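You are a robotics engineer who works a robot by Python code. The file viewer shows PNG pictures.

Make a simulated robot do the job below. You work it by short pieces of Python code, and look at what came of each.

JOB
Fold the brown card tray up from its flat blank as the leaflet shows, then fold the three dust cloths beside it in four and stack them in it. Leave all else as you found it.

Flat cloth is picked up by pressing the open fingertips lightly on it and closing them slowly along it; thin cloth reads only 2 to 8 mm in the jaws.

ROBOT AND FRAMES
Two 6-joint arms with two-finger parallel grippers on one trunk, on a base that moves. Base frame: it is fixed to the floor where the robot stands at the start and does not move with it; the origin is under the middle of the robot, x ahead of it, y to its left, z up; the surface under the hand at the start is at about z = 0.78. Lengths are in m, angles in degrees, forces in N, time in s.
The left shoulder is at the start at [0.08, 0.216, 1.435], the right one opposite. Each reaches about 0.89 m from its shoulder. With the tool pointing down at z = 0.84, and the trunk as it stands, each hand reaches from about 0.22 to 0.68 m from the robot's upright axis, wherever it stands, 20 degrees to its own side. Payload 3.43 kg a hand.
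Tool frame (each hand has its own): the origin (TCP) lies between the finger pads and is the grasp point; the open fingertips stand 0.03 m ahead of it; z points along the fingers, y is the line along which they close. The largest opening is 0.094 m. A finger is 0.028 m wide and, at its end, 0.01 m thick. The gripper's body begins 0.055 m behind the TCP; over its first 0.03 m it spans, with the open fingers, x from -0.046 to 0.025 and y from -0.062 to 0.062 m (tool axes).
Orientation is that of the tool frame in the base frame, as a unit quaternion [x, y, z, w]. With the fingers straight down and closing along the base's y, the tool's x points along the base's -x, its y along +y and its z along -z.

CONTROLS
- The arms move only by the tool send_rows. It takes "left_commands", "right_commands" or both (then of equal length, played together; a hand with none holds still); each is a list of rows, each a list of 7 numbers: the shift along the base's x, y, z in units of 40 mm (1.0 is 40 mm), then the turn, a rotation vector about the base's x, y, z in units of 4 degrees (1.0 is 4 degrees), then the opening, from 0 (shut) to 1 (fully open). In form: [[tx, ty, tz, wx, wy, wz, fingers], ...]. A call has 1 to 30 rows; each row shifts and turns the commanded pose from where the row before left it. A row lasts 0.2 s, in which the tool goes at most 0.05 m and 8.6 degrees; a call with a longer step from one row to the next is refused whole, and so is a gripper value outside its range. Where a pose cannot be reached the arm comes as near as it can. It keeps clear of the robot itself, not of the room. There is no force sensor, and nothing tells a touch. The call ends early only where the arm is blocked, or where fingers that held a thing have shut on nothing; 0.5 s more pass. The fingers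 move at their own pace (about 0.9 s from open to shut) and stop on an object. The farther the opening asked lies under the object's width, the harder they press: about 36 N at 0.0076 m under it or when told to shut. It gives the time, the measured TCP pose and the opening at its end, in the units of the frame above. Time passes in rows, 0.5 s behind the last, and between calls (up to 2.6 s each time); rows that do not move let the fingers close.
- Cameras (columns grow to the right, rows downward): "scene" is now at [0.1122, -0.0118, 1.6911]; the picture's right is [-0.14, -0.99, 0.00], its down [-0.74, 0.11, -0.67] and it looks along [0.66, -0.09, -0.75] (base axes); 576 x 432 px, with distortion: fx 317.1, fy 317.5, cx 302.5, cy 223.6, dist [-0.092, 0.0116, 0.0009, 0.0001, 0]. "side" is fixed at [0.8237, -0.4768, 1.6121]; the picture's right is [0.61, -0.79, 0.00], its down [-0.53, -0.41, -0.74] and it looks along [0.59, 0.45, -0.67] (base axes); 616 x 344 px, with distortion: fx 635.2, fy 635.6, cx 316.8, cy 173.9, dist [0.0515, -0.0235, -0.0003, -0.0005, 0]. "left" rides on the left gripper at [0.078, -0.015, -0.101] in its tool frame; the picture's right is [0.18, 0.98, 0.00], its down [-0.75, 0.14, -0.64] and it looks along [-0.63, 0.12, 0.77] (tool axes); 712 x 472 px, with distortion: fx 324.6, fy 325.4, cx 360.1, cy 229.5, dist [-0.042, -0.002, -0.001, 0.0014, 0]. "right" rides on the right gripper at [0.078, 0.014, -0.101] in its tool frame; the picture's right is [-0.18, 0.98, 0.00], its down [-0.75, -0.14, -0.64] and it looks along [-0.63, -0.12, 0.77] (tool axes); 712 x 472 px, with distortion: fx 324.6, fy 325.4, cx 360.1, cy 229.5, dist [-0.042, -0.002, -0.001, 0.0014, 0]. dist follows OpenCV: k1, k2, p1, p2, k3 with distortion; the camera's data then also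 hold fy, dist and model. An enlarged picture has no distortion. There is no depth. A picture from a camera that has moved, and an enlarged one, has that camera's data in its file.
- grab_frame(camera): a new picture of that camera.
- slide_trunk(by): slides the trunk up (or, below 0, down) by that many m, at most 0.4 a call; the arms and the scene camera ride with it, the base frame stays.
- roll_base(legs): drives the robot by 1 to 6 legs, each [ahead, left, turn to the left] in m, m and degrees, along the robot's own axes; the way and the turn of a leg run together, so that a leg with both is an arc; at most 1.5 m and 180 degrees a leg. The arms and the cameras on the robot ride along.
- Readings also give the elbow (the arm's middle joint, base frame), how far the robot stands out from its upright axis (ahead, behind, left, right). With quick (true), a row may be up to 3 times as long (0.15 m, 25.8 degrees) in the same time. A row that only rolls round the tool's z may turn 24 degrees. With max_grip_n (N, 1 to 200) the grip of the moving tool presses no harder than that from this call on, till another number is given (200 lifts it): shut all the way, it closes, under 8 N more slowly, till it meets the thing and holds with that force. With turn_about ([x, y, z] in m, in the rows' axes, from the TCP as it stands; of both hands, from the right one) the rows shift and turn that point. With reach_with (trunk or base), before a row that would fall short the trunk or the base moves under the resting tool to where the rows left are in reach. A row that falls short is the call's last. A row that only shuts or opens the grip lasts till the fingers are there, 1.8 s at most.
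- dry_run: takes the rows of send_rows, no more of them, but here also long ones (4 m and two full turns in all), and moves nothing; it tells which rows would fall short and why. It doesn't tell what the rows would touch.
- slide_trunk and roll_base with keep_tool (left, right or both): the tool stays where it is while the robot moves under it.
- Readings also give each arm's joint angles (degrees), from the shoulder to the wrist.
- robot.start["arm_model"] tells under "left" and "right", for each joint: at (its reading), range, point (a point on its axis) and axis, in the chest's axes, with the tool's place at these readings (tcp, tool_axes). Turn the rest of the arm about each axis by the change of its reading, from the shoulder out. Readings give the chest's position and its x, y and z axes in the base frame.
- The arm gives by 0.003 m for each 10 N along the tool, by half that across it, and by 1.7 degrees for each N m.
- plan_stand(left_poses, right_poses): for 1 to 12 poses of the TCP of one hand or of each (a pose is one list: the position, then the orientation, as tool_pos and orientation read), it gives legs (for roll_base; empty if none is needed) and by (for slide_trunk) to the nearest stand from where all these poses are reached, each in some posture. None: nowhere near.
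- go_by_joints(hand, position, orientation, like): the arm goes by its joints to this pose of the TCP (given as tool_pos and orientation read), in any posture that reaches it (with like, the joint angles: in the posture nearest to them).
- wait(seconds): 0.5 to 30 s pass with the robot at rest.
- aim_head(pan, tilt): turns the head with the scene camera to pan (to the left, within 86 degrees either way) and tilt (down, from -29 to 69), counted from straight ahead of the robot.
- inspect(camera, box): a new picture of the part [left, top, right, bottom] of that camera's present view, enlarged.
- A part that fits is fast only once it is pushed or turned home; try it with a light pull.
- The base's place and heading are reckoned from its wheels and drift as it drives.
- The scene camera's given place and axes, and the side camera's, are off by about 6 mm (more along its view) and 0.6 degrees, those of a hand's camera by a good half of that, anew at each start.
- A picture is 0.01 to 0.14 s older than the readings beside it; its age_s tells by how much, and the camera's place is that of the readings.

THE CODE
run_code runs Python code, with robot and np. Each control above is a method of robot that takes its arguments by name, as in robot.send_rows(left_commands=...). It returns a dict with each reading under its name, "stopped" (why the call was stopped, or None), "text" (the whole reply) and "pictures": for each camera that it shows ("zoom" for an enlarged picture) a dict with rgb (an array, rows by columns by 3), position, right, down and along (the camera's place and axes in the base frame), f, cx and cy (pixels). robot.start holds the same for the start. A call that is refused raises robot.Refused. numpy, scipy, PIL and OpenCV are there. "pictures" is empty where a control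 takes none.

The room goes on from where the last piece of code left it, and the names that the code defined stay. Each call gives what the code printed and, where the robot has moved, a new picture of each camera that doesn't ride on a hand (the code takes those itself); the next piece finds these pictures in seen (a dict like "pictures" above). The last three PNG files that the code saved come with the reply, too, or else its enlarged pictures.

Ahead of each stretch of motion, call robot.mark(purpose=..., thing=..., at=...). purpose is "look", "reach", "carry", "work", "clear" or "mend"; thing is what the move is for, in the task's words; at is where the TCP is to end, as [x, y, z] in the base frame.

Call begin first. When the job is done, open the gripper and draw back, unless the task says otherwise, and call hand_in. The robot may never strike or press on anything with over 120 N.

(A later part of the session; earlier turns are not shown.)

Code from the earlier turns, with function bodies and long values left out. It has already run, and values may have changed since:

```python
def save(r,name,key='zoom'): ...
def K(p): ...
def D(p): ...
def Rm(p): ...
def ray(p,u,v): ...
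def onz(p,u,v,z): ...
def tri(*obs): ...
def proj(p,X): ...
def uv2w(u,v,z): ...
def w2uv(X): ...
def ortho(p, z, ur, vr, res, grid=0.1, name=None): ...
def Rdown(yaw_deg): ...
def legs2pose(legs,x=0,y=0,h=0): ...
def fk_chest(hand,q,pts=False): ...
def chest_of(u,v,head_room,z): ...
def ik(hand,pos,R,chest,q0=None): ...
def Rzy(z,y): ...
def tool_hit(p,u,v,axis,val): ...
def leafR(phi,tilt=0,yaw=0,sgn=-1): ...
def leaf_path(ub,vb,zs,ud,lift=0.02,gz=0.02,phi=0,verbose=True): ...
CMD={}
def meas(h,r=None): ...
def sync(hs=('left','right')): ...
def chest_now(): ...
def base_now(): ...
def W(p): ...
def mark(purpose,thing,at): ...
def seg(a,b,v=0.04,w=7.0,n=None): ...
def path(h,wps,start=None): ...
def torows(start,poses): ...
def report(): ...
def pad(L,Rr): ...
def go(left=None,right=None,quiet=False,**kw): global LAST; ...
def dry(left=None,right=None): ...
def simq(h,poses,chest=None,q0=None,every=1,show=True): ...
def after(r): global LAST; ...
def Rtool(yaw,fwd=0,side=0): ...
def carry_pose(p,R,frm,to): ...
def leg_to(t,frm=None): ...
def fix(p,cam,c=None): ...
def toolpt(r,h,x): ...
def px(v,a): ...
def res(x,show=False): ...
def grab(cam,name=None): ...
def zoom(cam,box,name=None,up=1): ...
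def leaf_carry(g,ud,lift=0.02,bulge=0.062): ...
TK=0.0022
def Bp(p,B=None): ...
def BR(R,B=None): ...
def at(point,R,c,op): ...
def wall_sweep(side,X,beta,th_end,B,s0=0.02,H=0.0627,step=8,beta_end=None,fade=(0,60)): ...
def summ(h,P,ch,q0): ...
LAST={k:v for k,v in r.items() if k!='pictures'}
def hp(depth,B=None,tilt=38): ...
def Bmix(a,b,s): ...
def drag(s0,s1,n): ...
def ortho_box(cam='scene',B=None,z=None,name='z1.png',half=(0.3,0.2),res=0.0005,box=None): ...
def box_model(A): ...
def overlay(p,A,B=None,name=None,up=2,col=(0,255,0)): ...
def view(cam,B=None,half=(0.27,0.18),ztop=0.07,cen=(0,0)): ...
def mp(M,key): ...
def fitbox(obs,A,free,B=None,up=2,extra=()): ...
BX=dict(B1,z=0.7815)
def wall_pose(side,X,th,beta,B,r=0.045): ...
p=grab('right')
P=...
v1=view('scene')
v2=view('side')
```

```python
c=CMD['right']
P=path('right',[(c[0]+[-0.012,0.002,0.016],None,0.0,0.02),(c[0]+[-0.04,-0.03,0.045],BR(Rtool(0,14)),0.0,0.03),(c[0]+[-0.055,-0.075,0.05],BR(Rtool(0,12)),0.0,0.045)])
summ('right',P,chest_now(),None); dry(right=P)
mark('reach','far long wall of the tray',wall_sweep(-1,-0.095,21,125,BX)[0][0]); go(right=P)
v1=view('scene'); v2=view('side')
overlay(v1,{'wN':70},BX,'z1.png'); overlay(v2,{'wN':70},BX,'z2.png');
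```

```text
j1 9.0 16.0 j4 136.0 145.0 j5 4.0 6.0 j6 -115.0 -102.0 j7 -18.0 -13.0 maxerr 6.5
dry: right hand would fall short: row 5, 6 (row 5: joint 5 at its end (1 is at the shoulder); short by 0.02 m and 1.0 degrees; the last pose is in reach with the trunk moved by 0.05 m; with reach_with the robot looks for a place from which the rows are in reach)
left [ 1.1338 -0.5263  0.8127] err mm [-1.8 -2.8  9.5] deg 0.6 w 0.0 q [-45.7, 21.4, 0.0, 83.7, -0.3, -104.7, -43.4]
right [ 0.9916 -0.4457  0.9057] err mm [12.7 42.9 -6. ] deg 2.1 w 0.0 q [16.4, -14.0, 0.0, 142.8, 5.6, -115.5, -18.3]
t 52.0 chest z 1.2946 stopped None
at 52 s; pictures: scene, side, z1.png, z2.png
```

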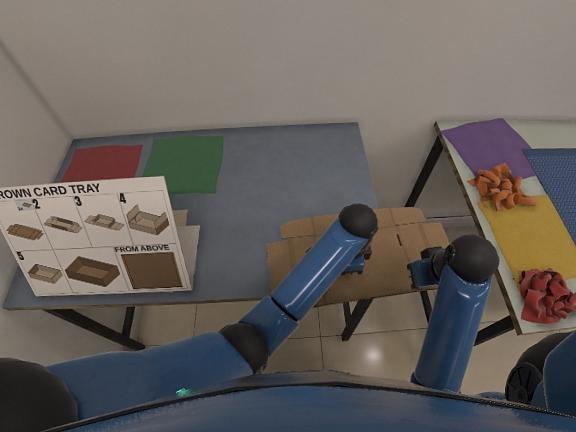

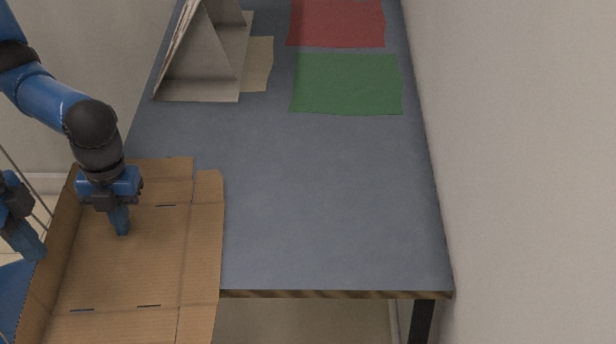

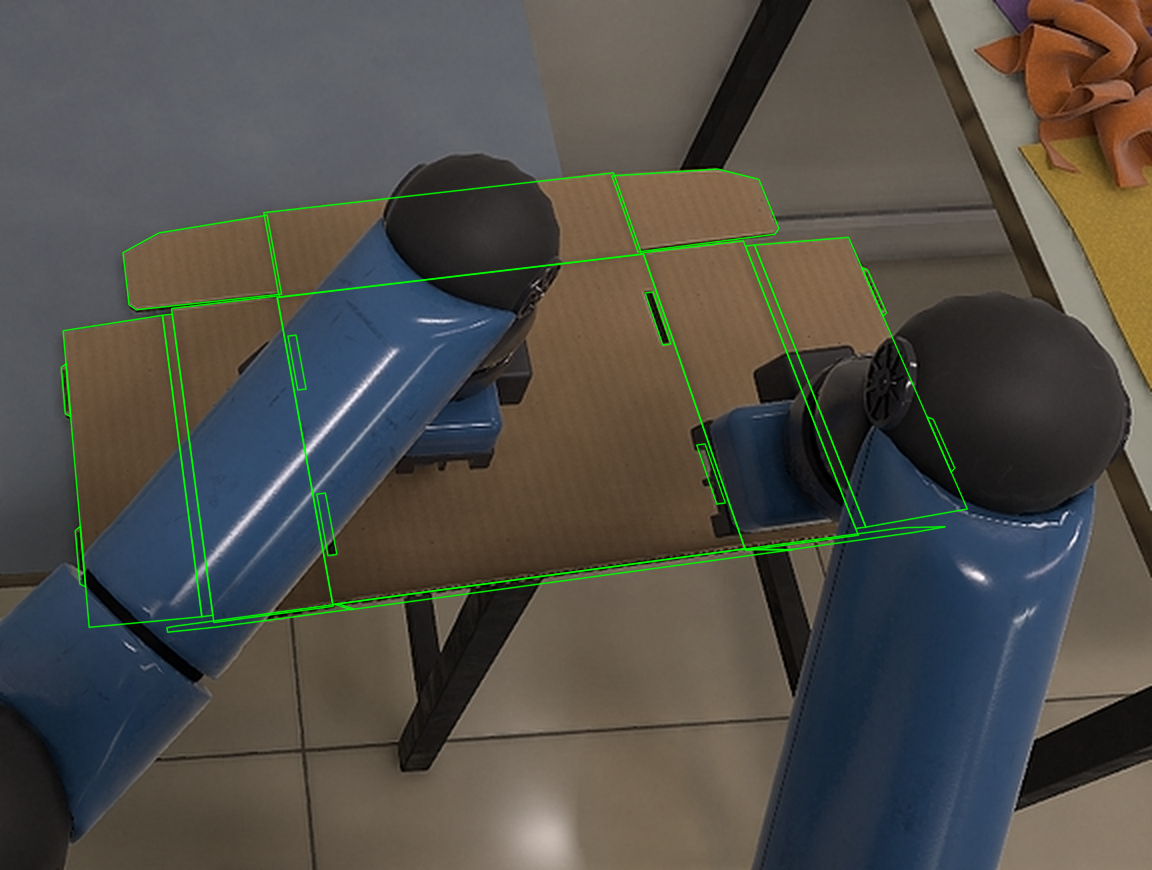

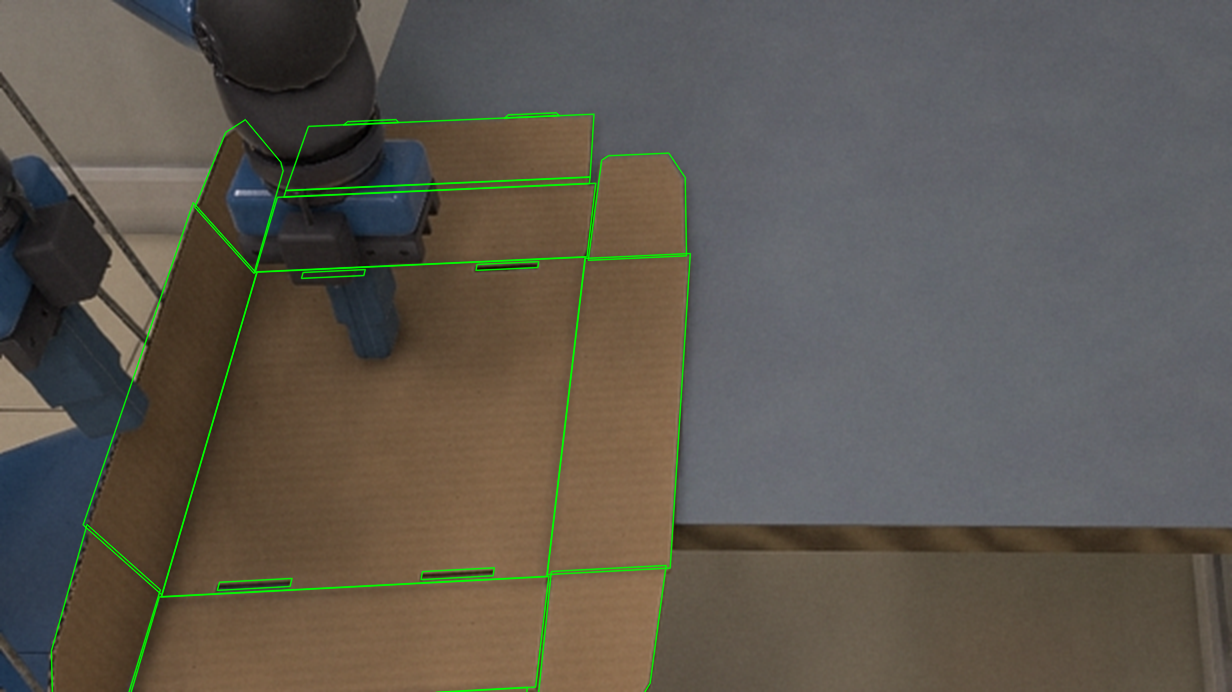

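```python
_go=go
def dry(left=None,right=None,verbose=True):
    left,right=pad(left,right); n=len(left or right); ok=True
    a={}; ks=np.unique(np.linspace(0,n-1,min(n,30)).round().astype(int))
    for h,P in (('left',left),('right',right)):
        if P: a[h+'_commands']=torows(CMD[h],[P[k] for k in ks])
    t=robot.dry_run(**a)['text']; ok=t.strip().startswith('every row is in reach')
    if verbose or not ok: print('dry:',t)
    return ok
def go(left=None,right=None,quiet=False,force=False,**kw):
    if not force and not dry(left,right,False): raise RuntimeError('dry run failed')
    r=_go(left,right,quiet,**kw)
    extra=[l for l in r['text'].split('\n') if not any(l.startswith(k) for k in ('t:','left_','right_','trunk travel','robot x','stands out','chest ','head pan'))]
    if extra: print('NOTE',extra)
    return r
sync(['right'])
SH=np.array([-0.014,0.016,0]); B2=dict(BX,u=BX['u']+SH[0],v=BX['v']+SH[1])
def far_sweep(B,th_end=134):
    H=0.0627; s0=0.02; out=[]; c=np.array([0.0137,0,0.03])
    def pose(X,y,z,b): return at(Bp([X,-(0.097+y),z],B),BR(Rtool(0,-b),B),c,0.0)
    out.append(pose(-0.098,H+0.003-s0*np.sin(np.radians(21)),-TK-s0*0.93-0.008,21))
    for th in [0,6,13,20,28,36,44,52,60,68,76,85,95,105,115,125,th_end]:
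        bb=np.interp(th,[0,10,60,95,134],[21,21,2,-3,-3]); b=np.radians(bb); t=np.radians(th)
        X=np.interp(th,[30,80],[-0.098,-0.045]); s_=np.interp(th,[0,30,90],[0.02,0.016,0.013])
        e=np.array([np.cos(t),np.sin(t)]); n=np.array([np.sin(t),-np.cos(t)])
        p=H*e+TK*n-s_*np.array([np.sin(b),np.cos(b)]) if th<90-bb else (H-s_)*e+TK*n
        out.append(pose(X,p[0],p[1],bb))
    return out
PF=far_sweep(B2); f0=PF[0]
PT_=path('right',[([0.985,-0.56,0.875],BR(Rtool(0,10)),0.0,0.045),([f0[0][0],-0.69,0.84],BR(Rtool(0,-4)),0.0,0.045),(f0[0]+[0,-0.008,0.026],BR(Rtool(0,-15)),0.0,0.03),(f0[0],f0[1],0.0,0.02)])
print(f0[0]); o=simq('right',PT_+PF,every=2); dry(right=PT_+PF)
```

```text
[ 0.9837 -0.7169  0.7758]
0 [ 0.9894 -0.4838  0.8955] [  14.   -8.  135.    4. -115.  -17.] err 0.6 0.3 elbow [ 1.06 -0.17  0.93]
2 [ 0.985 -0.56   0.875] [  11.    3.  119.    3. -113.  -15.] err 0.0 0.0 elbow [ 1.04 -0.24  0.94]
4 [ 0.9841 -0.6467  0.8517] [   8.   20.   93.    0. -112.  -13.] err 0.0 0.0 elbow [ 1.03 -0.34  0.97]
6 [ 0.9837 -0.7074  0.8209] [   6.   35.   62.   -2. -106.  -11.] err 0.0 0.0 elbow [ 1.02 -0.42  1.02]
8 [ 0.9837 -0.7209  0.7888] [  5.  49.  28.  -3. -95. -10.] err 0.0 0.0 elbow [ 1.02 -0.48  1.09]
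9 [ 0.9837 -0.7169  0.7758] [  5.  56.  12.  -4. -88. -10.] err 3.2 0.9 elbow [ 1.02 -0.5   1.12]
10 [ 0.9837 -0.7169  0.7758] [  5.  56.  12.  -4. -88. -10.] err 3.2 0.9 elbow [ 1.02 -0.5   1.12]
12 [ 0.9835 -0.7141  0.791 ] [  5.  52.  23.  -4. -96. -10.] err 0.0 0.0 elbow [ 1.02 -0.49  1.1 ]
14 [ 0.9833 -0.7113  0.8089] [   6.   43.   45.   -3. -105.  -11.] err 0.0 0.0 elbow [ 1.02 -0.46  1.05]
16 [ 0.989  -0.7026  0.828 ] [   6.   35.   63.   -2. -109.  -11.] err 0.0 0.0 elbow [ 1.03 -0.42  1.02]
18 [ 1.005  -0.6884  0.8434] [   4.   29.   77.   -1. -111.  -10.] err 0.0 0.0 elbow [ 1.03 -0.39  1.  ]
20 [ 1.0207 -0.6714  0.8545] [   3.   24.   87.   -0. -112.   -8.] err 0.0 0.0 elbow [ 1.04 -0.37  0.98]
22 [ 1.032  -0.6519  0.8609] [   2.   20.   95.    0. -113.   -7.] err 0.0 0.0 elbow [ 1.05 -0.34  0.97]
24 [ 1.0305 -0.6324  0.8608] [   2.   16.  100.    0. -114.   -7.] err 0.0 0.0 elbow [ 1.05 -0.32  0.96]
26 [ 1.0293 -0.6165  0.8541] [   3.   13.  103.    0. -113.   -7.] err 0.0 0.0 elbow [ 1.05 -0.31  0.95]
27 [ 1.0289 -0.6103  0.8495] [   3.   12.  104.    0. -113.   -7.] err 0.0 0.0 elbow [ 1.05 -0.3   0.95]
dry: right hand would fall short: row 10 (row 10: the arm is stretched; short by 0.005 m and 1.0 degrees; another posture of the arm reaches the last pose; with reach_with the robot looks for a place from which the rows are in reach)
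at 52 s; pictures: scene, side
```

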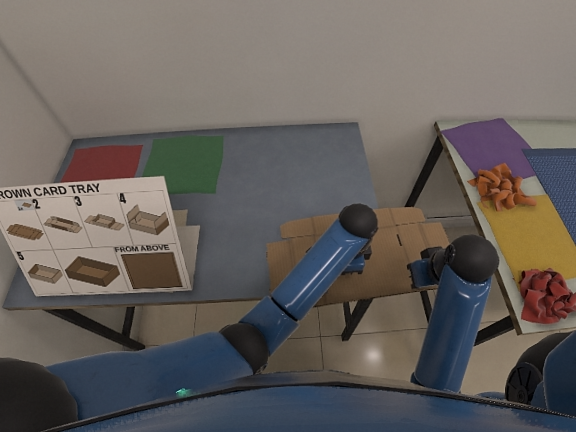

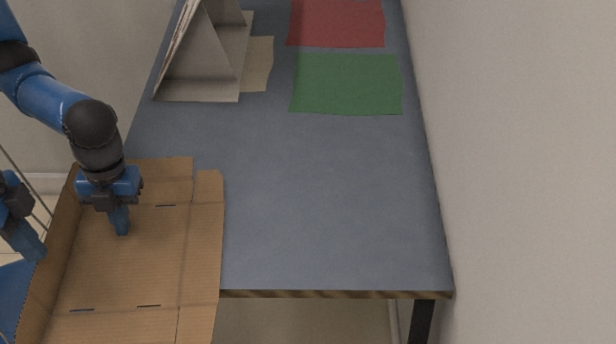

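```python
def far_sweep(B,th_end=134,b0=19):
    H=0.0627; s0=0.019; out=[]; c=np.array([0.0137,0,0.03])
    def pose(X,y,z,b): return at(Bp([X,-(0.097+y),z],B),BR(Rtool(0,-b),B),c,0.0)
    out.append(pose(-0.098,H+0.002-s0*np.sin(np.radians(b0)),-TK-s0*0.94-0.004,b0))
    for th in [0,6,13,20,28,36,44,52,60,68,76,85,95,105,115,125,th_end]:
        bb=np.interp(th,[0,10,60,95,134],[b0,b0+1,2,-4,-5]); b=np.radians(bb); t=np.radians(th)
        X=np.interp(th,[30,80],[-0.098,-0.048]); s_=np.interp(th,[0,30,90],[s0,0.016,0.013])
        e=np.array([np.cos(t),np.sin(t)]); n=np.array([np.sin(t),-np.cos(t)])
        p=H*e+TK*n-s_*np.array([np.sin(b),np.cos(b)]) if th<90-bb else (H-s_)*e+TK*n
        out.append(pose(X,p[0],p[1],bb))
    return out
PF=far_sweep(B2); f0=PF[0]
PT_=path('right',[([0.985,-0.56,0.875],BR(Rtool(0,12)),0.0,0.045),([f0[0][0],-0.69,0.84],BR(Rtool(0,-4)),0.0,0.045),(f0[0]+[0,-0.010,0.035],BR(Rtool(0,-13)),0.0,0.03)])
c=CMD['left']; Rh=c[1]; h0=c[0].copy(); h1=h0+SH+[0,0.002,0]; h2=h1+[0,-0.034,0]
zt=0.8127
def zz(p,z): return np.array([p[0],p[1],z])
PL=[(zz(h0,zt-0.005),Rh,0.),(zz((h0+h1)/2,zt-0.005),Rh,0.),(zz(h1,zt-0.005),Rh,0.),(zz(h1,zt-0.005),Rh,0.),(zz(h1,zt+0.005),Rh,0.),(zz(h2,zt+0.007),Rh,0.),(zz(h2,zt),Rh,0.),(zz(h2,zt-0.010),Rh,0.)]
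print(len(PT_)); dry(PL,PT_+PF)
mark('reach','far long wall of the tray',f0[0]); go(PL,PT_)
v1=view('scene'); v2=view('side')
overlay(v1,{'wN':72},B2,'z1.png'); overlay(v2,{'wN':72},B2,'z2.png');
```

```text
8
dry: every row is in reach
left [ 1.1203 -0.5405  0.8127] err mm [-1.2 -1.  10. ] deg 0.1 w 0.0 q [-45.5, 24.9, 0.0, 78.2, -0.1, -103.0, -43.8]
right [ 0.9845 -0.7267  0.8169] err mm [ 0.8 -0.7  0.6] deg 0.2 w 0.0 q [5.6, 42.5, 0.0, 47.6, -2.4, -102.8, -10.8]
t 54.1 chest z 1.2947 stopped None
NOTE ["left joints allow a turn about the tool's z of: [120.0, -210.0]", "right joints allow a turn about the tool's z of: [180.0, -160.0]"]
at 54 s; pictures: scene, side, z1.png, z2.png
```

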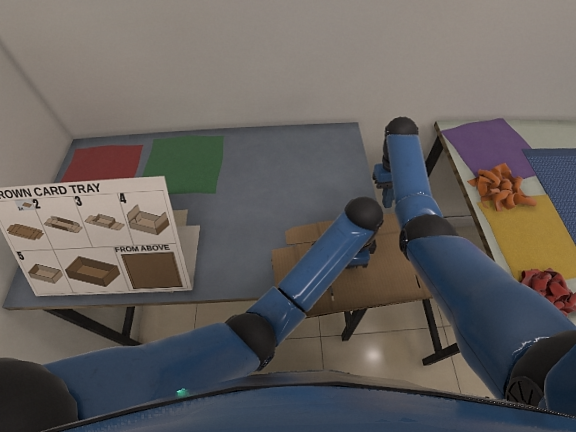

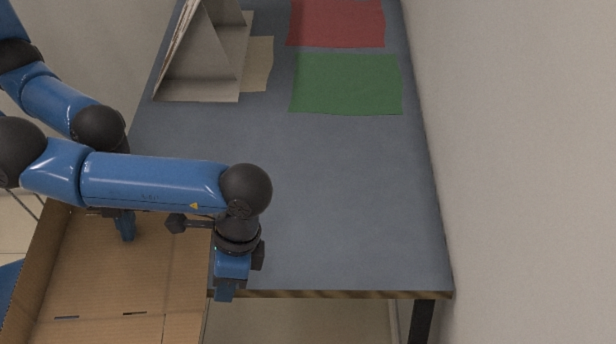

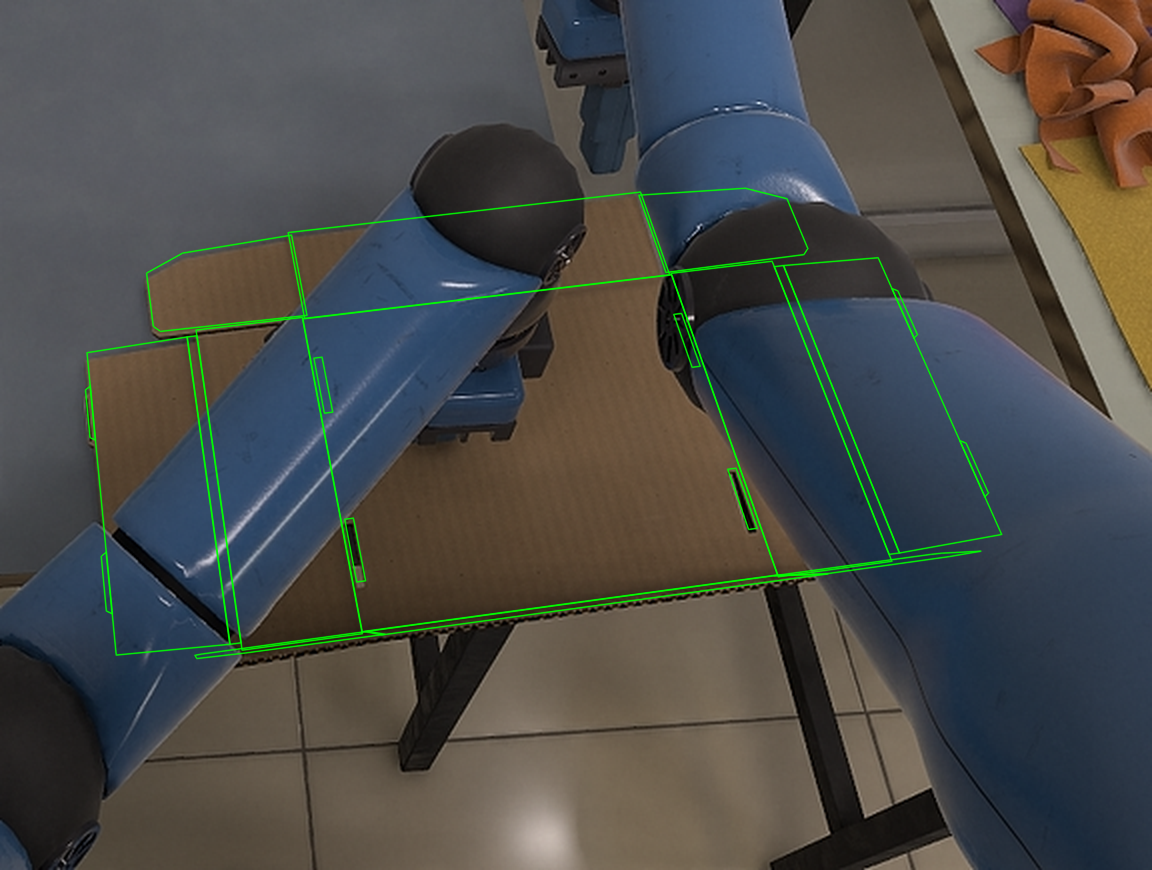

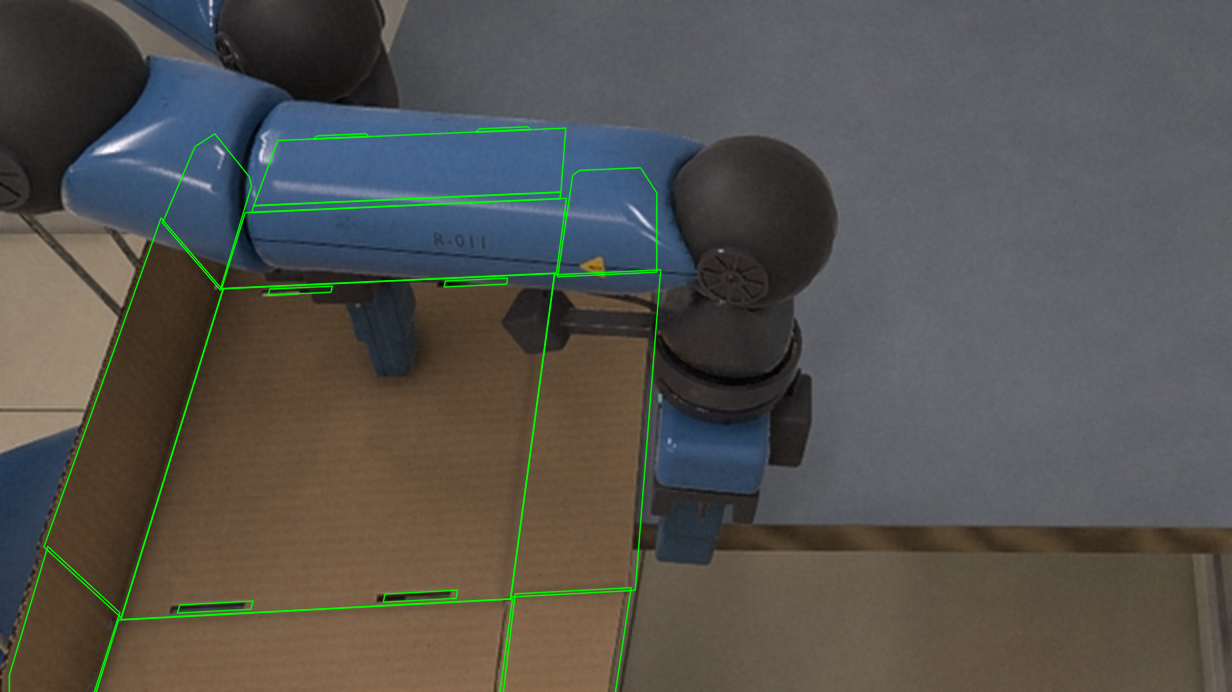

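```python
BX,A=fitbox([(v2,('slot-11','b'),(171,610)),(v2,('slot-1-1','a'),(377,599)),(v2,('wF',3),(629,590)),(v1,('iL',3),(88,359)),(v1,('eLF',3),(146,278)),(v1,('slot-11','b'),(753,534)),(v1,('wN',2,3),(450,631)),(v1,('wN',2,3),(700,594))],{'wN':72},['u','v','yaw','wN'],B2)
PF=far_sweep(BX,133); f0=PF[0]
P=path('right',[(f0[0]+[0,-0.006,0.016],BR(Rtool(0,-17)),0.0,0.03)])+PF
_g=go
def go(left=None,right=None,quiet=False,force=False,**kw):
    if not force and not dry(left,right,False): raise RuntimeError('dry run failed')
    r=_go(left,right,quiet,**kw)
    extra=[l for l in r['text'].split('\n') if l.strip() and not any(l.startswith(k) for k in ('t:','left_','right_','trunk travel','robot x','stands out','chest ','head pan','left joints allow','right joints allow'))]
    if extra: print('NOTE',extra)
    return r
mark('work','far long wall of the tray, fold up',PF[-1][0]); go(right=P+[P[-1]]*10)
v1=view('scene'); v2=view('side')
overlay(v1,{'wN':72,'wF':128},BX,'z1.png'); overlay(v2,{'wN':72,'wF':128},BX,'z2.png');
```

```text
{'u': 1.0676, 'v': -0.5275, 'yaw': 4.4492, 'wN': 73.1622} res mm [ 0.2 -0.3  0.1 -0.5 -0.3 -0.1 -0.6 -0.3  0.3  0.2  1.2 -0.2  0.5 -0.5]
left [ 1.119  -0.5397  0.8127] err mm [-2.5 -0.3 10. ] deg 0.2 w 0.0 q [-45.6, 24.9, 0.0, 78.1, 0.1, -103.0, -43.9]
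right [ 1.0255 -0.6073  0.8508] err mm [-0.1 -0.5  0.4] deg 0.4 w 0.0 q [3.2, 10.8, 0.0, 105.7, 0.6, -111.8, -8.4]
t 60.0 chest z 1.2946 stopped None
at 60 s; pictures: scene, side, z1.png, z2.png
```

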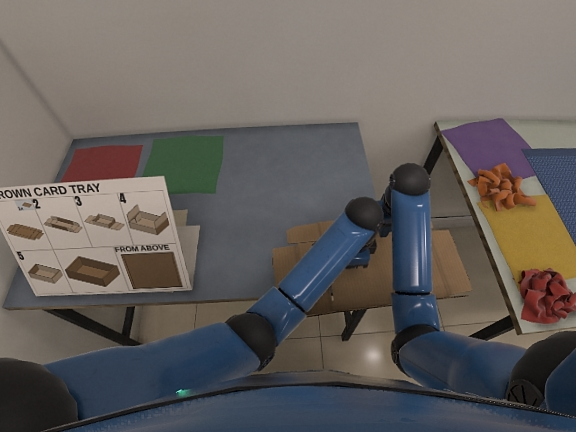

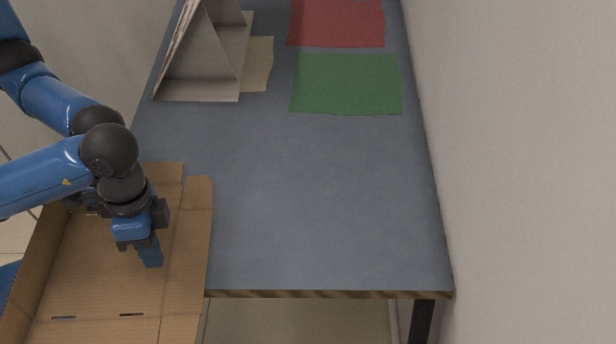

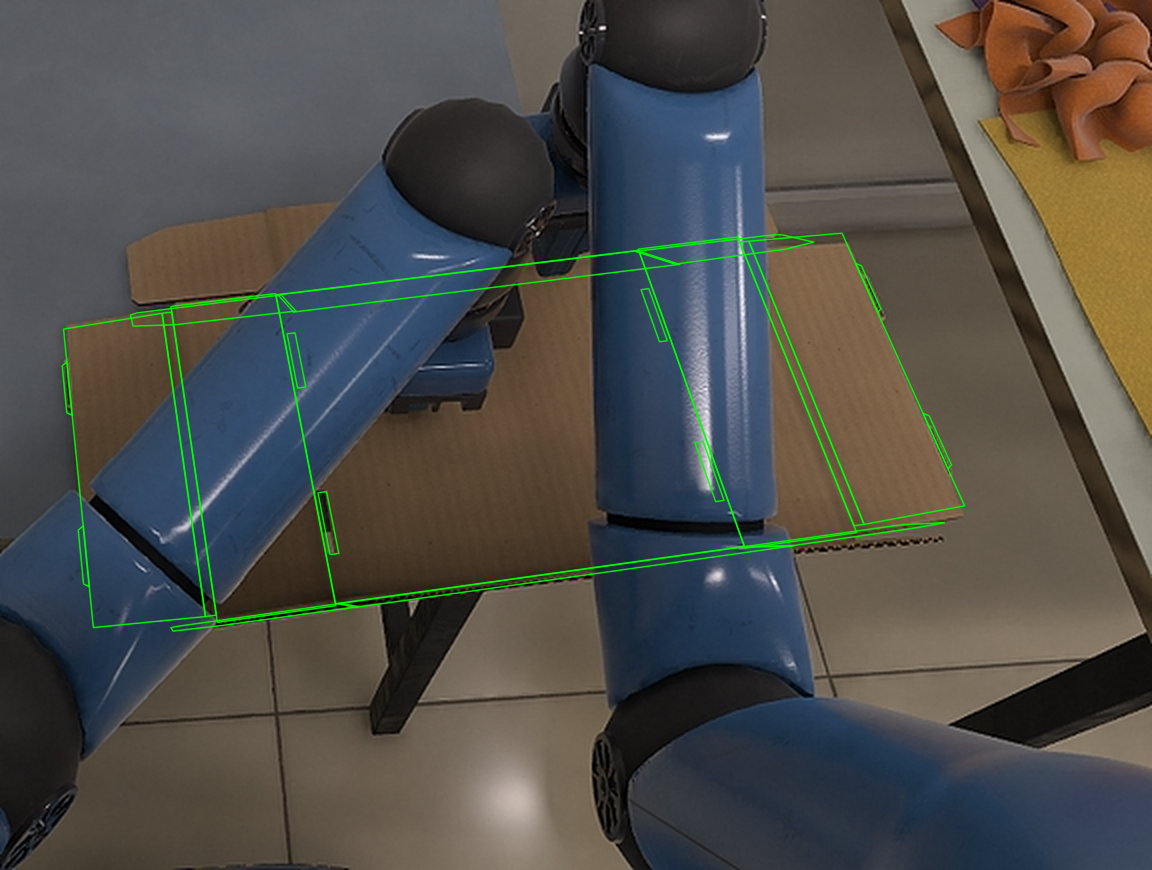

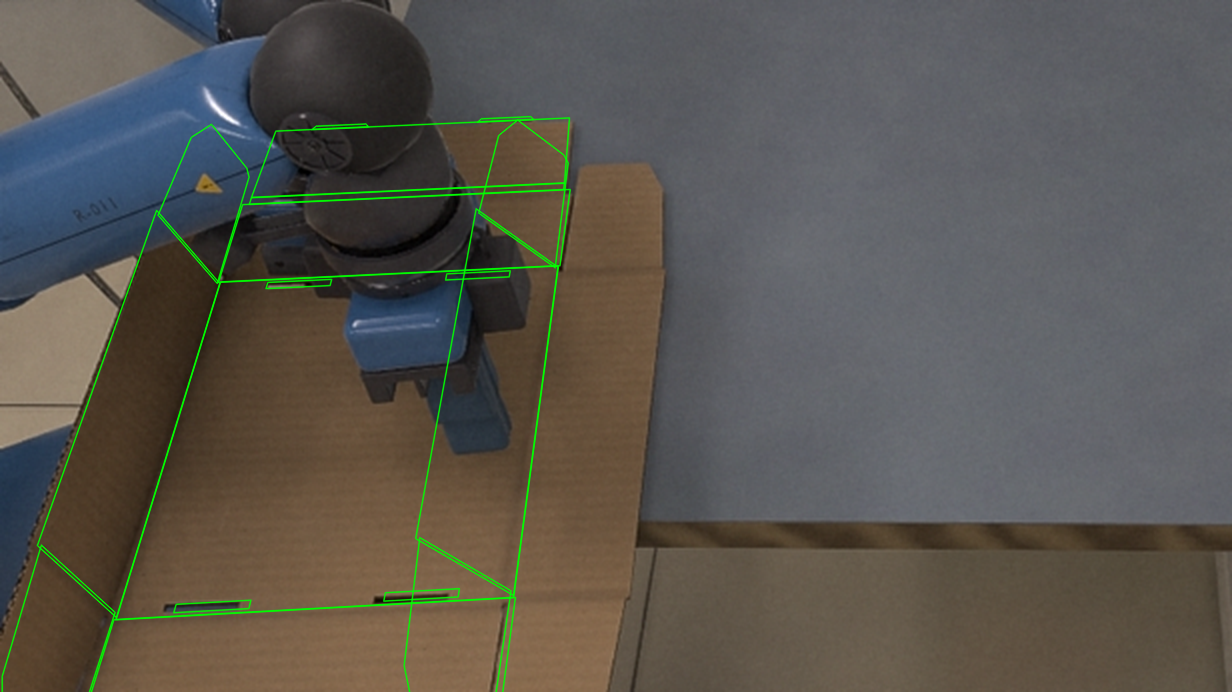

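```python
BX,A=fitbox([(v2,('slot-11','b'),(165,609)),(v2,('slot-1-1','a'),(374,601)),(v2,('slot-1-1','b'),(449,598)),(v2,('wF',3),(629,596)),(v2,('wF',2),(665,268)),(v2,('eLF',3),(649,164)),(v2,('iL',3),(573,119)),(v1,('iL',3),(64,324)),(v1,('eLF',3),(127,246)),(v1,('wF',2),(265,209)),(v1,('iR',2),(965,517)),(v1,('iR',3),(846,242)),(v1,('wN',2,3),(450,595)),(v1,('eRN',3),(943,539))],{'wN':72,'wF':3},['u','v','yaw','wN','wF'])
overlay(v1,A,BX,'z1.png'); overlay(v2,A,BX,'z2.png'); overlay(grab('right'),A,BX,'z3.png',1.5);
```

```text
{'u': 1.0675, 'v': -0.5254, 'yaw': 3.2162, 'wN': 70.891, 'wF': -1.5475} res mm [ 0.5 -1.7  0.4 -1.6 -0.2 -1.5  0.8  0.1  0.7 -0.2 -0.1 -1.1  0.5  0.2
  1.1 -0.3 -0.6  0.8  0.6  0.5  0.8  0.9  1.9  0.3 -1.2  1.2 -1.6]
at 60 s; pictures: z1.png, z2.png, z3.png
```

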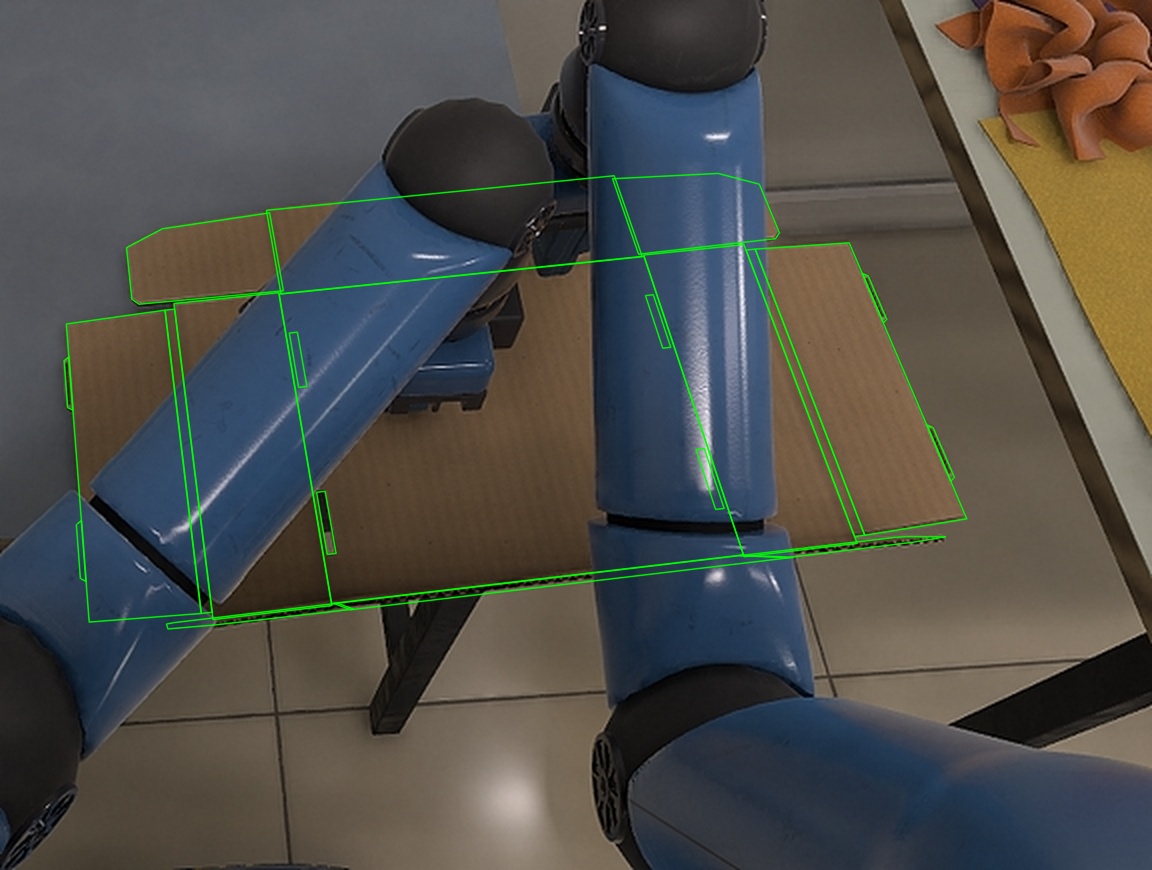

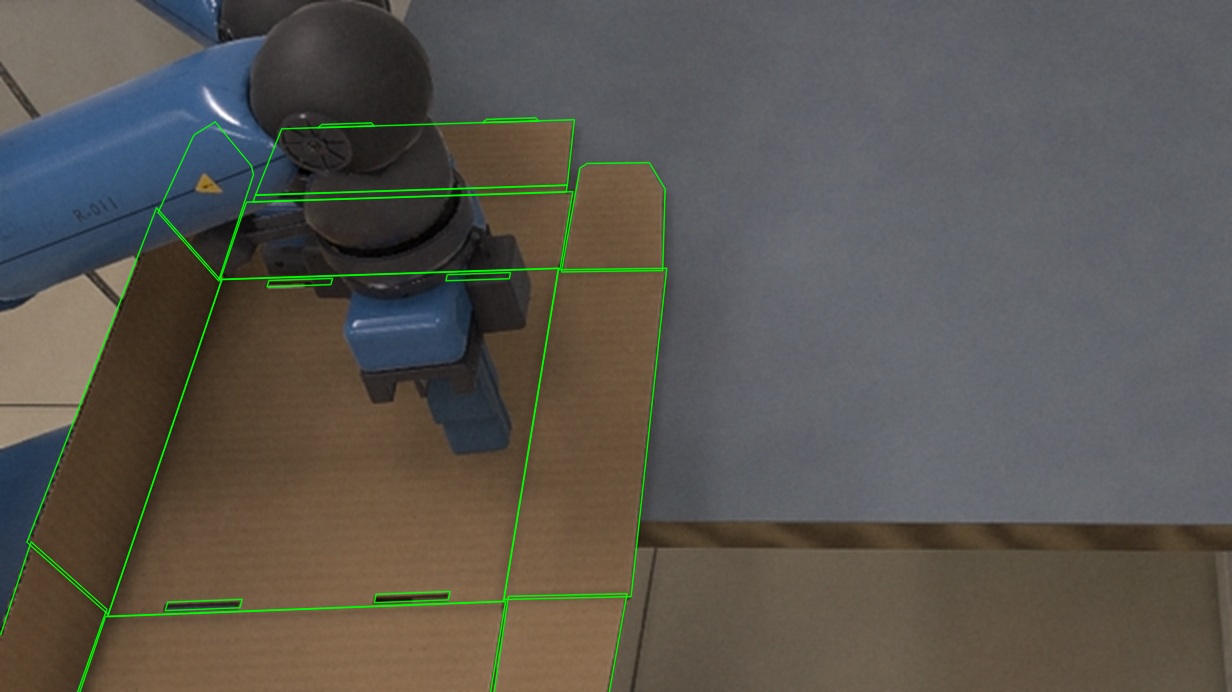

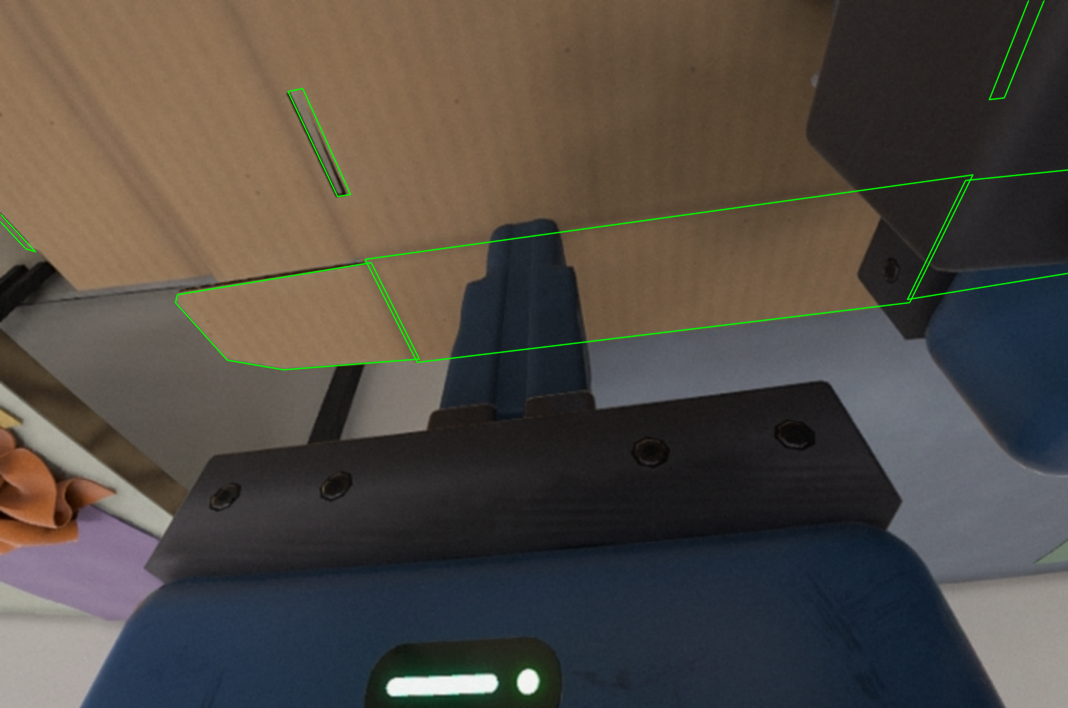

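```python
BX['v']-=0.0; 
def far_sweep2(B,th_end=131,X=-0.093):
    H=0.0627; out=[]; ths=[0,7,14,21,28,35,42,50,58,66,74,82,91,100,109,118,125,th_end]
    def pose(y,z,b,w): return at(Bp([X,-(0.097+y),z],B),BR(Rtool(90,-b),B),[0,-w/2,0.03],w/0.094)
    b=np.radians(31); w0=0.075
    for s_,gap in ((0.0,0.008),(0.018,0.005),(0.034,0.003)):
        out.append(pose(H+gap-s_*np.sin(b),-TK-s_*np.cos(b),31,w0))
    for th in ths:
        bb=np.interp(th,[0,10,30,50,70,90,130],[31,30,22,13,5,-1,-4]); b=np.radians(bb); t=np.radians(th)
        s_=np.interp(th,[0,10,30,55,80,100],[0.033,0.032,0.029,0.023,0.016,0.014]); w=w0
        e=np.array([np.cos(t),np.sin(t)]); n=np.array([np.sin(t),-np.cos(t)])
        p=H*e+TK*n-s_*np.array([np.sin(b),np.cos(b)]) if th<90-bb else (H-s_)*e+TK*n
        out.append(pose(p[0],p[1],bb,w))
    return out
PF=far_sweep2(BX)
o=simq('right',PF,q0=[5,45,0,40,0,-100,-100],every=1)
```

```text
0 [ 0.9831 -0.6814  0.8243] [   5.   48.   33.   -5. -112. -100.] err 0.0 0.0 elbow [ 1.02 -0.48  1.08]
1 [ 0.9824 -0.6691  0.8089] [   6.   45.   36.   -5. -112. -100.] err 0.0 0.0 elbow [ 1.02 -0.47  1.07]
2 [ 0.9819 -0.6589  0.7952] [   6.   43.   38.   -5. -112. -100.] err 0.0 0.0 elbow [ 1.02 -0.46  1.06]
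3 [ 0.9817 -0.6564  0.796 ] [   6.   42.   40.   -5. -113. -100.] err 0.0 0.0 elbow [ 1.02 -0.45  1.05]
4 [ 0.9817 -0.6563  0.8039] [   6.   41.   44.   -5. -115. -101.] err 0.0 0.0 elbow [ 1.02 -0.45  1.04]
5 [ 0.9816 -0.6551  0.8111] [   6.   40.   47.   -5. -115. -101.] err 6.5 0.2 elbow [ 1.02 -0.44  1.04]
6 [ 0.9815 -0.6527  0.8178] [   6.   37.   53.   -5. -115. -101.] err 12.9 0.3 elbow [ 1.02 -0.43  1.03]
7 [ 0.9813 -0.6495  0.8242] [   6.   34.   60.   -5. -115. -101.] err 17.4 1.4 elbow [ 1.02 -0.42  1.02]
8 [ 0.9811 -0.6455  0.8304] [   7.   30.   68.   -4. -115. -102.] err 19.0 2.7 elbow [ 1.03 -0.4   1.  ]
9 [ 0.9808 -0.6406  0.8363] [   7.   27.   75.   -4. -115. -102.] err 18.2 3.6 elbow [ 1.03 -0.38  0.99]
10 [ 0.9805 -0.6342  0.8422] [   7.   23.   83.   -3. -115. -102.] err 15.9 4.0 elbow [ 1.03 -0.36  0.98]
11 [ 0.9801 -0.6269  0.8476] [   8.   20.   89.   -2. -115. -103.] err 13.7 4.0 elbow [ 1.03 -0.35  0.97]
12 [ 0.9796 -0.6189  0.8522] [   8.   18.   94.   -2. -115. -103.] err 11.1 3.6 elbow [ 1.03 -0.33  0.96]
13 [ 0.9791 -0.6103  0.8559] [   9.   15.   99.   -1. -115. -103.] err 8.8 3.0 elbow [ 1.03 -0.32  0.96]
14 [ 0.9786 -0.6012  0.8584] [   9.   13.  103.   -0. -115. -103.] err 6.6 2.4 elbow [ 1.03 -0.3   0.95]
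15 [ 0.978  -0.5908  0.8586] [  10.   11.  106.    0. -115. -104.] err 3.6 1.4 elbow [ 1.03 -0.29  0.95]
16 [ 0.9776 -0.5828  0.8587] [  10.    9.  108.    0. -115. -104.] err 3.3 1.3 elbow [ 1.03 -0.28  0.94]
17 [ 0.9771 -0.575   0.8566] [  11.    8.  110.    1. -115. -104.] err 2.2 0.9 elbow [ 1.04 -0.27  0.94]
18 [ 0.9767 -0.5675  0.8535] [  11.    7.  111.    1. -115. -104.] err 0.6 0.2 elbow [ 1.04 -0.26  0.94]
19 [ 0.9764 -0.5621  0.8502] [  11.    6.  112.    1. -115. -105.] err 0.0 0.0 elbow [ 1.04 -0.26  0.94]
20 [ 0.9762 -0.5577  0.847 ] [  11.    5.  113.    1. -114. -105.] err 0.0 0.0 elbow [ 1.04 -0.25  0.94]
at 60 s; pictures: none, as the robot has not moved
```

```python
def far_sweep2(B,th_end=131,X=-0.093,bs=(31,28,19,11,3,-3,-5),w0=0.09,w1=0.06):
    H=0.0627; out=[]; ths=[0,7,14,21,28,35,42,50,58,66,74,82,91,100,109,118,125,th_end]
    def pose(y,z,b,w): return at(Bp([X,-(0.097+y),z],B),BR(Rtool(90,-b),B),[0,-w/2,0.03],w/0.094)
    b=np.radians(bs[0])
    for s_,gap in ((0.0,0.008),(0.018,0.005),(0.034,0.003)):
        out.append(pose(H+gap-s_*np.sin(b),-TK-s_*np.cos(b),bs[0],w0))
    for th in ths:
        bb=np.interp(th,[0,10,30,50,70,90,130],bs); b=np.radians(bb); t=np.radians(th)
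        s_=np.interp(th,[0,10,30,55,80,100],[0.033,0.032,0.029,0.023,0.016,0.014]); w=np.interp(th,[21,58],[w0,w1])
        e=np.array([np.cos(t),np.sin(t)]); n=np.array([np.sin(t),-np.cos(t)])
        p=H*e+TK*n-s_*np.array([np.sin(b),np.cos(b)]) if th<90-bb else (H-s_)*e+TK*n
        out.append(pose(p[0],p[1],bb,w))
    return out
for zs in (1.32,1.335,1.35):
  for w0,w1 in ((0.09,0.09),(0.09,0.055),(0.075,0.075)):
    ch=chest_now(); ch[0][2]=zs; print(zs,w0,w1,end='')
    summ('right',far_sweep2(BX,w0=w0,w1=w1),ch,[5,45,0,40,0,-100,-100])
```

```text
1.32 0.09 0.09  j1 5.0 12.0 j4 29.0 111.0 j5 -5.0 1.0 j6 -115.0 -108.0 j7 -105.0 -100.0 maxerr 2.6
1.32 0.09 0.055  j1 5.0 11.0 j4 29.0 108.0 j5 -5.0 1.0 j6 -115.0 -108.0 j7 -105.0 -100.0 maxerr 0.0
1.32 0.075 0.075  j1 5.0 12.0 j4 12.0 110.0 j5 -5.0 1.0 j6 -115.0 -99.0 j7 -105.0 -99.0 maxerr 0.2
1.335 0.09 0.09  j1 5.0 12.0 j4 12.0 109.0 j5 -5.0 1.0 j6 -113.0 -98.0 j7 -105.0 -99.0 maxerr 0.1
1.335 0.09 0.055  j1 5.0 11.0 j4 12.0 106.0 j5 -5.0 1.0 j6 -112.0 -98.0 j7 -105.0 -99.0 maxerr 0.1
1.335 0.075 0.075  j1 5.0 12.0 j4 12.0 108.0 j5 -5.0 1.0 j6 -112.0 -95.0 j7 -105.0 -99.0 maxerr 3.7
1.35 0.09 0.09  j1 5.0 12.0 j4 12.0 107.0 j5 -5.0 1.0 j6 -111.0 -94.0 j7 -105.0 -99.0 maxerr 3.7
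1.35 0.09 0.055  j1 5.0 11.0 j4 12.0 104.0 j5 -5.0 1.0 j6 -109.0 -94.0 j7 -105.0 -99.0 maxerr 3.7
1.35 0.075 0.075  j1 5.0 12.0 j4 12.0 106.0 j5 -5.0 1.0 j6 -110.0 -93.0 j7 -105.0 -99.0 maxerr 7.3
at 60 s; pictures: none, as the robot has not moved
```

```python
def trunk(by):
    global LAST
    r=robot.slide_trunk(by=by); LAST={k:v for k,v in r.items() if k!='pictures'}
    for h in CMD: CMD[h]=(CMD[h][0]+[0,0,by],CMD[h][1],CMD[h][2])
    if r['stopped']: print(r['text'])
    report()
PF=far_sweep2(BX,bs=(30,27,17,9,2,-3,-5),w0=0.094,w1=0.094)
mark('mend','far long wall of the tray, new hold after it slipped',PF[2][0])
trunk(0.035)
def hold_pose(X,Y,depth,B=None,yaw=0,op=1.0): 
    p=Bp([X,Y,0],B); p[2]=0.8127-depth; return (p,BR(Rtool(yaw),B),op)
hq=hold_pose(0.035,-0.012,-0.012)
PR=path('right',[([0.985,-0.65,0.875],BR(Rtool(45,-6)),0.6,0.03,8),(PF[0][0]+[0,-0.006,0.012],PF[0][1],1.0,0.03,8)])
PL=[CMD['left']]*2+path('left',[(hq[0],hq[1],1.0,0.03,8.3)])+[hold_pose(0.035,-0.012,d) for d in (-0.002,0.006,0.012)]
print(len(PL),len(PR)); dry(PL,PR+PF)
go(PL,PR)
v1=view('scene'); v2=view('side')
overlay(v1,{'wN':72},BX,'z1.png'); overlay(v2,{'wN':72},BX,'z2.png'); overlay(grab('right'),{'wN':72},BX,'z3.png',1.5);
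```

```text
left [ 1.1207 -0.5398  0.8368] err mm [-0.8 -0.3 -0.9] deg 0.2 w 0.0 q [-45.5, 24.3, 0.0, 77.2, 0.1, -101.7, -43.7]
right [ 1.0251 -0.6085  0.884 ] err mm [-0.5 -1.7 -1.4] deg 0.5 w 0.0 q [3.2, 10.4, 0.0, 106.1, 0.6, -111.3, -8.4]
t 61.1 chest z 1.3298 stopped None
17 13
dry: right hand would fall short: row 7, 8, 9 (row 7: joint 5 at its end (1 is at the shoulder); short by 0.001 m and 4.0 degrees; another posture of the arm reaches the last pose; with reach_with the robot looks for a place from which the rows are in reach)
dry: right hand would fall short: row 8 (row 8: joint 5 at its end (1 is at the shoulder); short by 0.001 m and 4.0 degrees; another posture of the arm reaches the last pose; with reach_with the robot looks for a place from which the rows are in reach)
Traceback (most recent call last):
  File "code49", line 17, in <module>
    go(PL,PR)
    ~~^^^^^^^
  File "code45", line 7, in go
    if not force and not dry(left,right,False): raise RuntimeError('dry run failed')
                                                ^^^^^^^^^^^^^^^^^^^^^^^^^^^^^^^^^^^^
RuntimeError: dry run failed
at 61 s; pictures: scene, side
```

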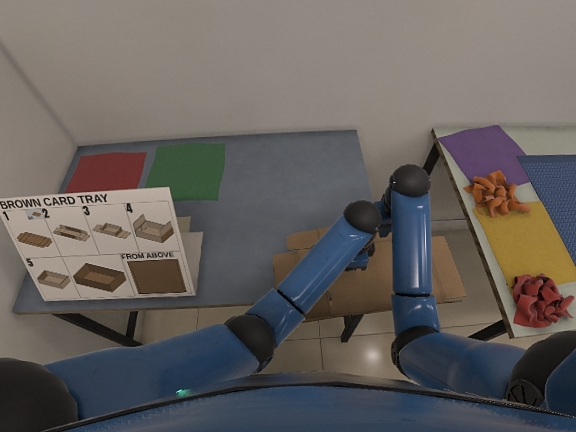

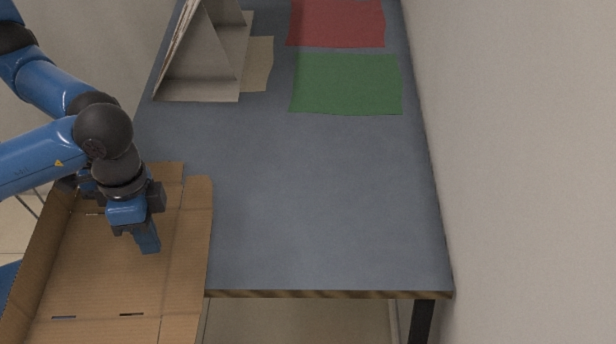

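```python
PR=path('right',[([0.985,-0.672,0.855],BR(Rtool(50,-4)),0.6,0.03,8),(PF[0][0]+[0,-0.008,0.008],BR(Rtool(90,-27)),1.0,0.03,8)])
PL=[CMD['left']]+path('left',[(hq[0],hq[1],1.0,0.03,8.5)])+[hold_pose(0.035,-0.012,d) for d in (-0.002,0.006,0.012)]
print(len(PL),len(PR)); dry(PL,PR+PF)
go(PL,PR)
v1=view('scene'); v2=view('side')
overlay(v1,{'wN':72},BX,'z1.png'); overlay(v2,{'wN':72},BX,'z2.png'); overlay(grab('right'),{'wN':72},BX,'z3.png',1.5);
```

```text
15 13
dry: every row is in reach
left [ 1.1019 -0.5355  0.8127] err mm [-1.2 -0.1 12. ] deg 0.4 w 0.094 q [-47.4, 26.4, 0.0, 69.3, -0.2, -95.7, 51.5]
right [ 0.9836 -0.6807  0.8376] err mm [ 1.  -0.4  0.8] deg 0.3 w 0.094 q [5.6, 44.8, 0.0, 37.3, -4.4, -108.9, -99.7]
t 64.6 chest z 1.3301 stopped None
at 65 s; pictures: scene, side, z1.png, z2.png, z3.png
```

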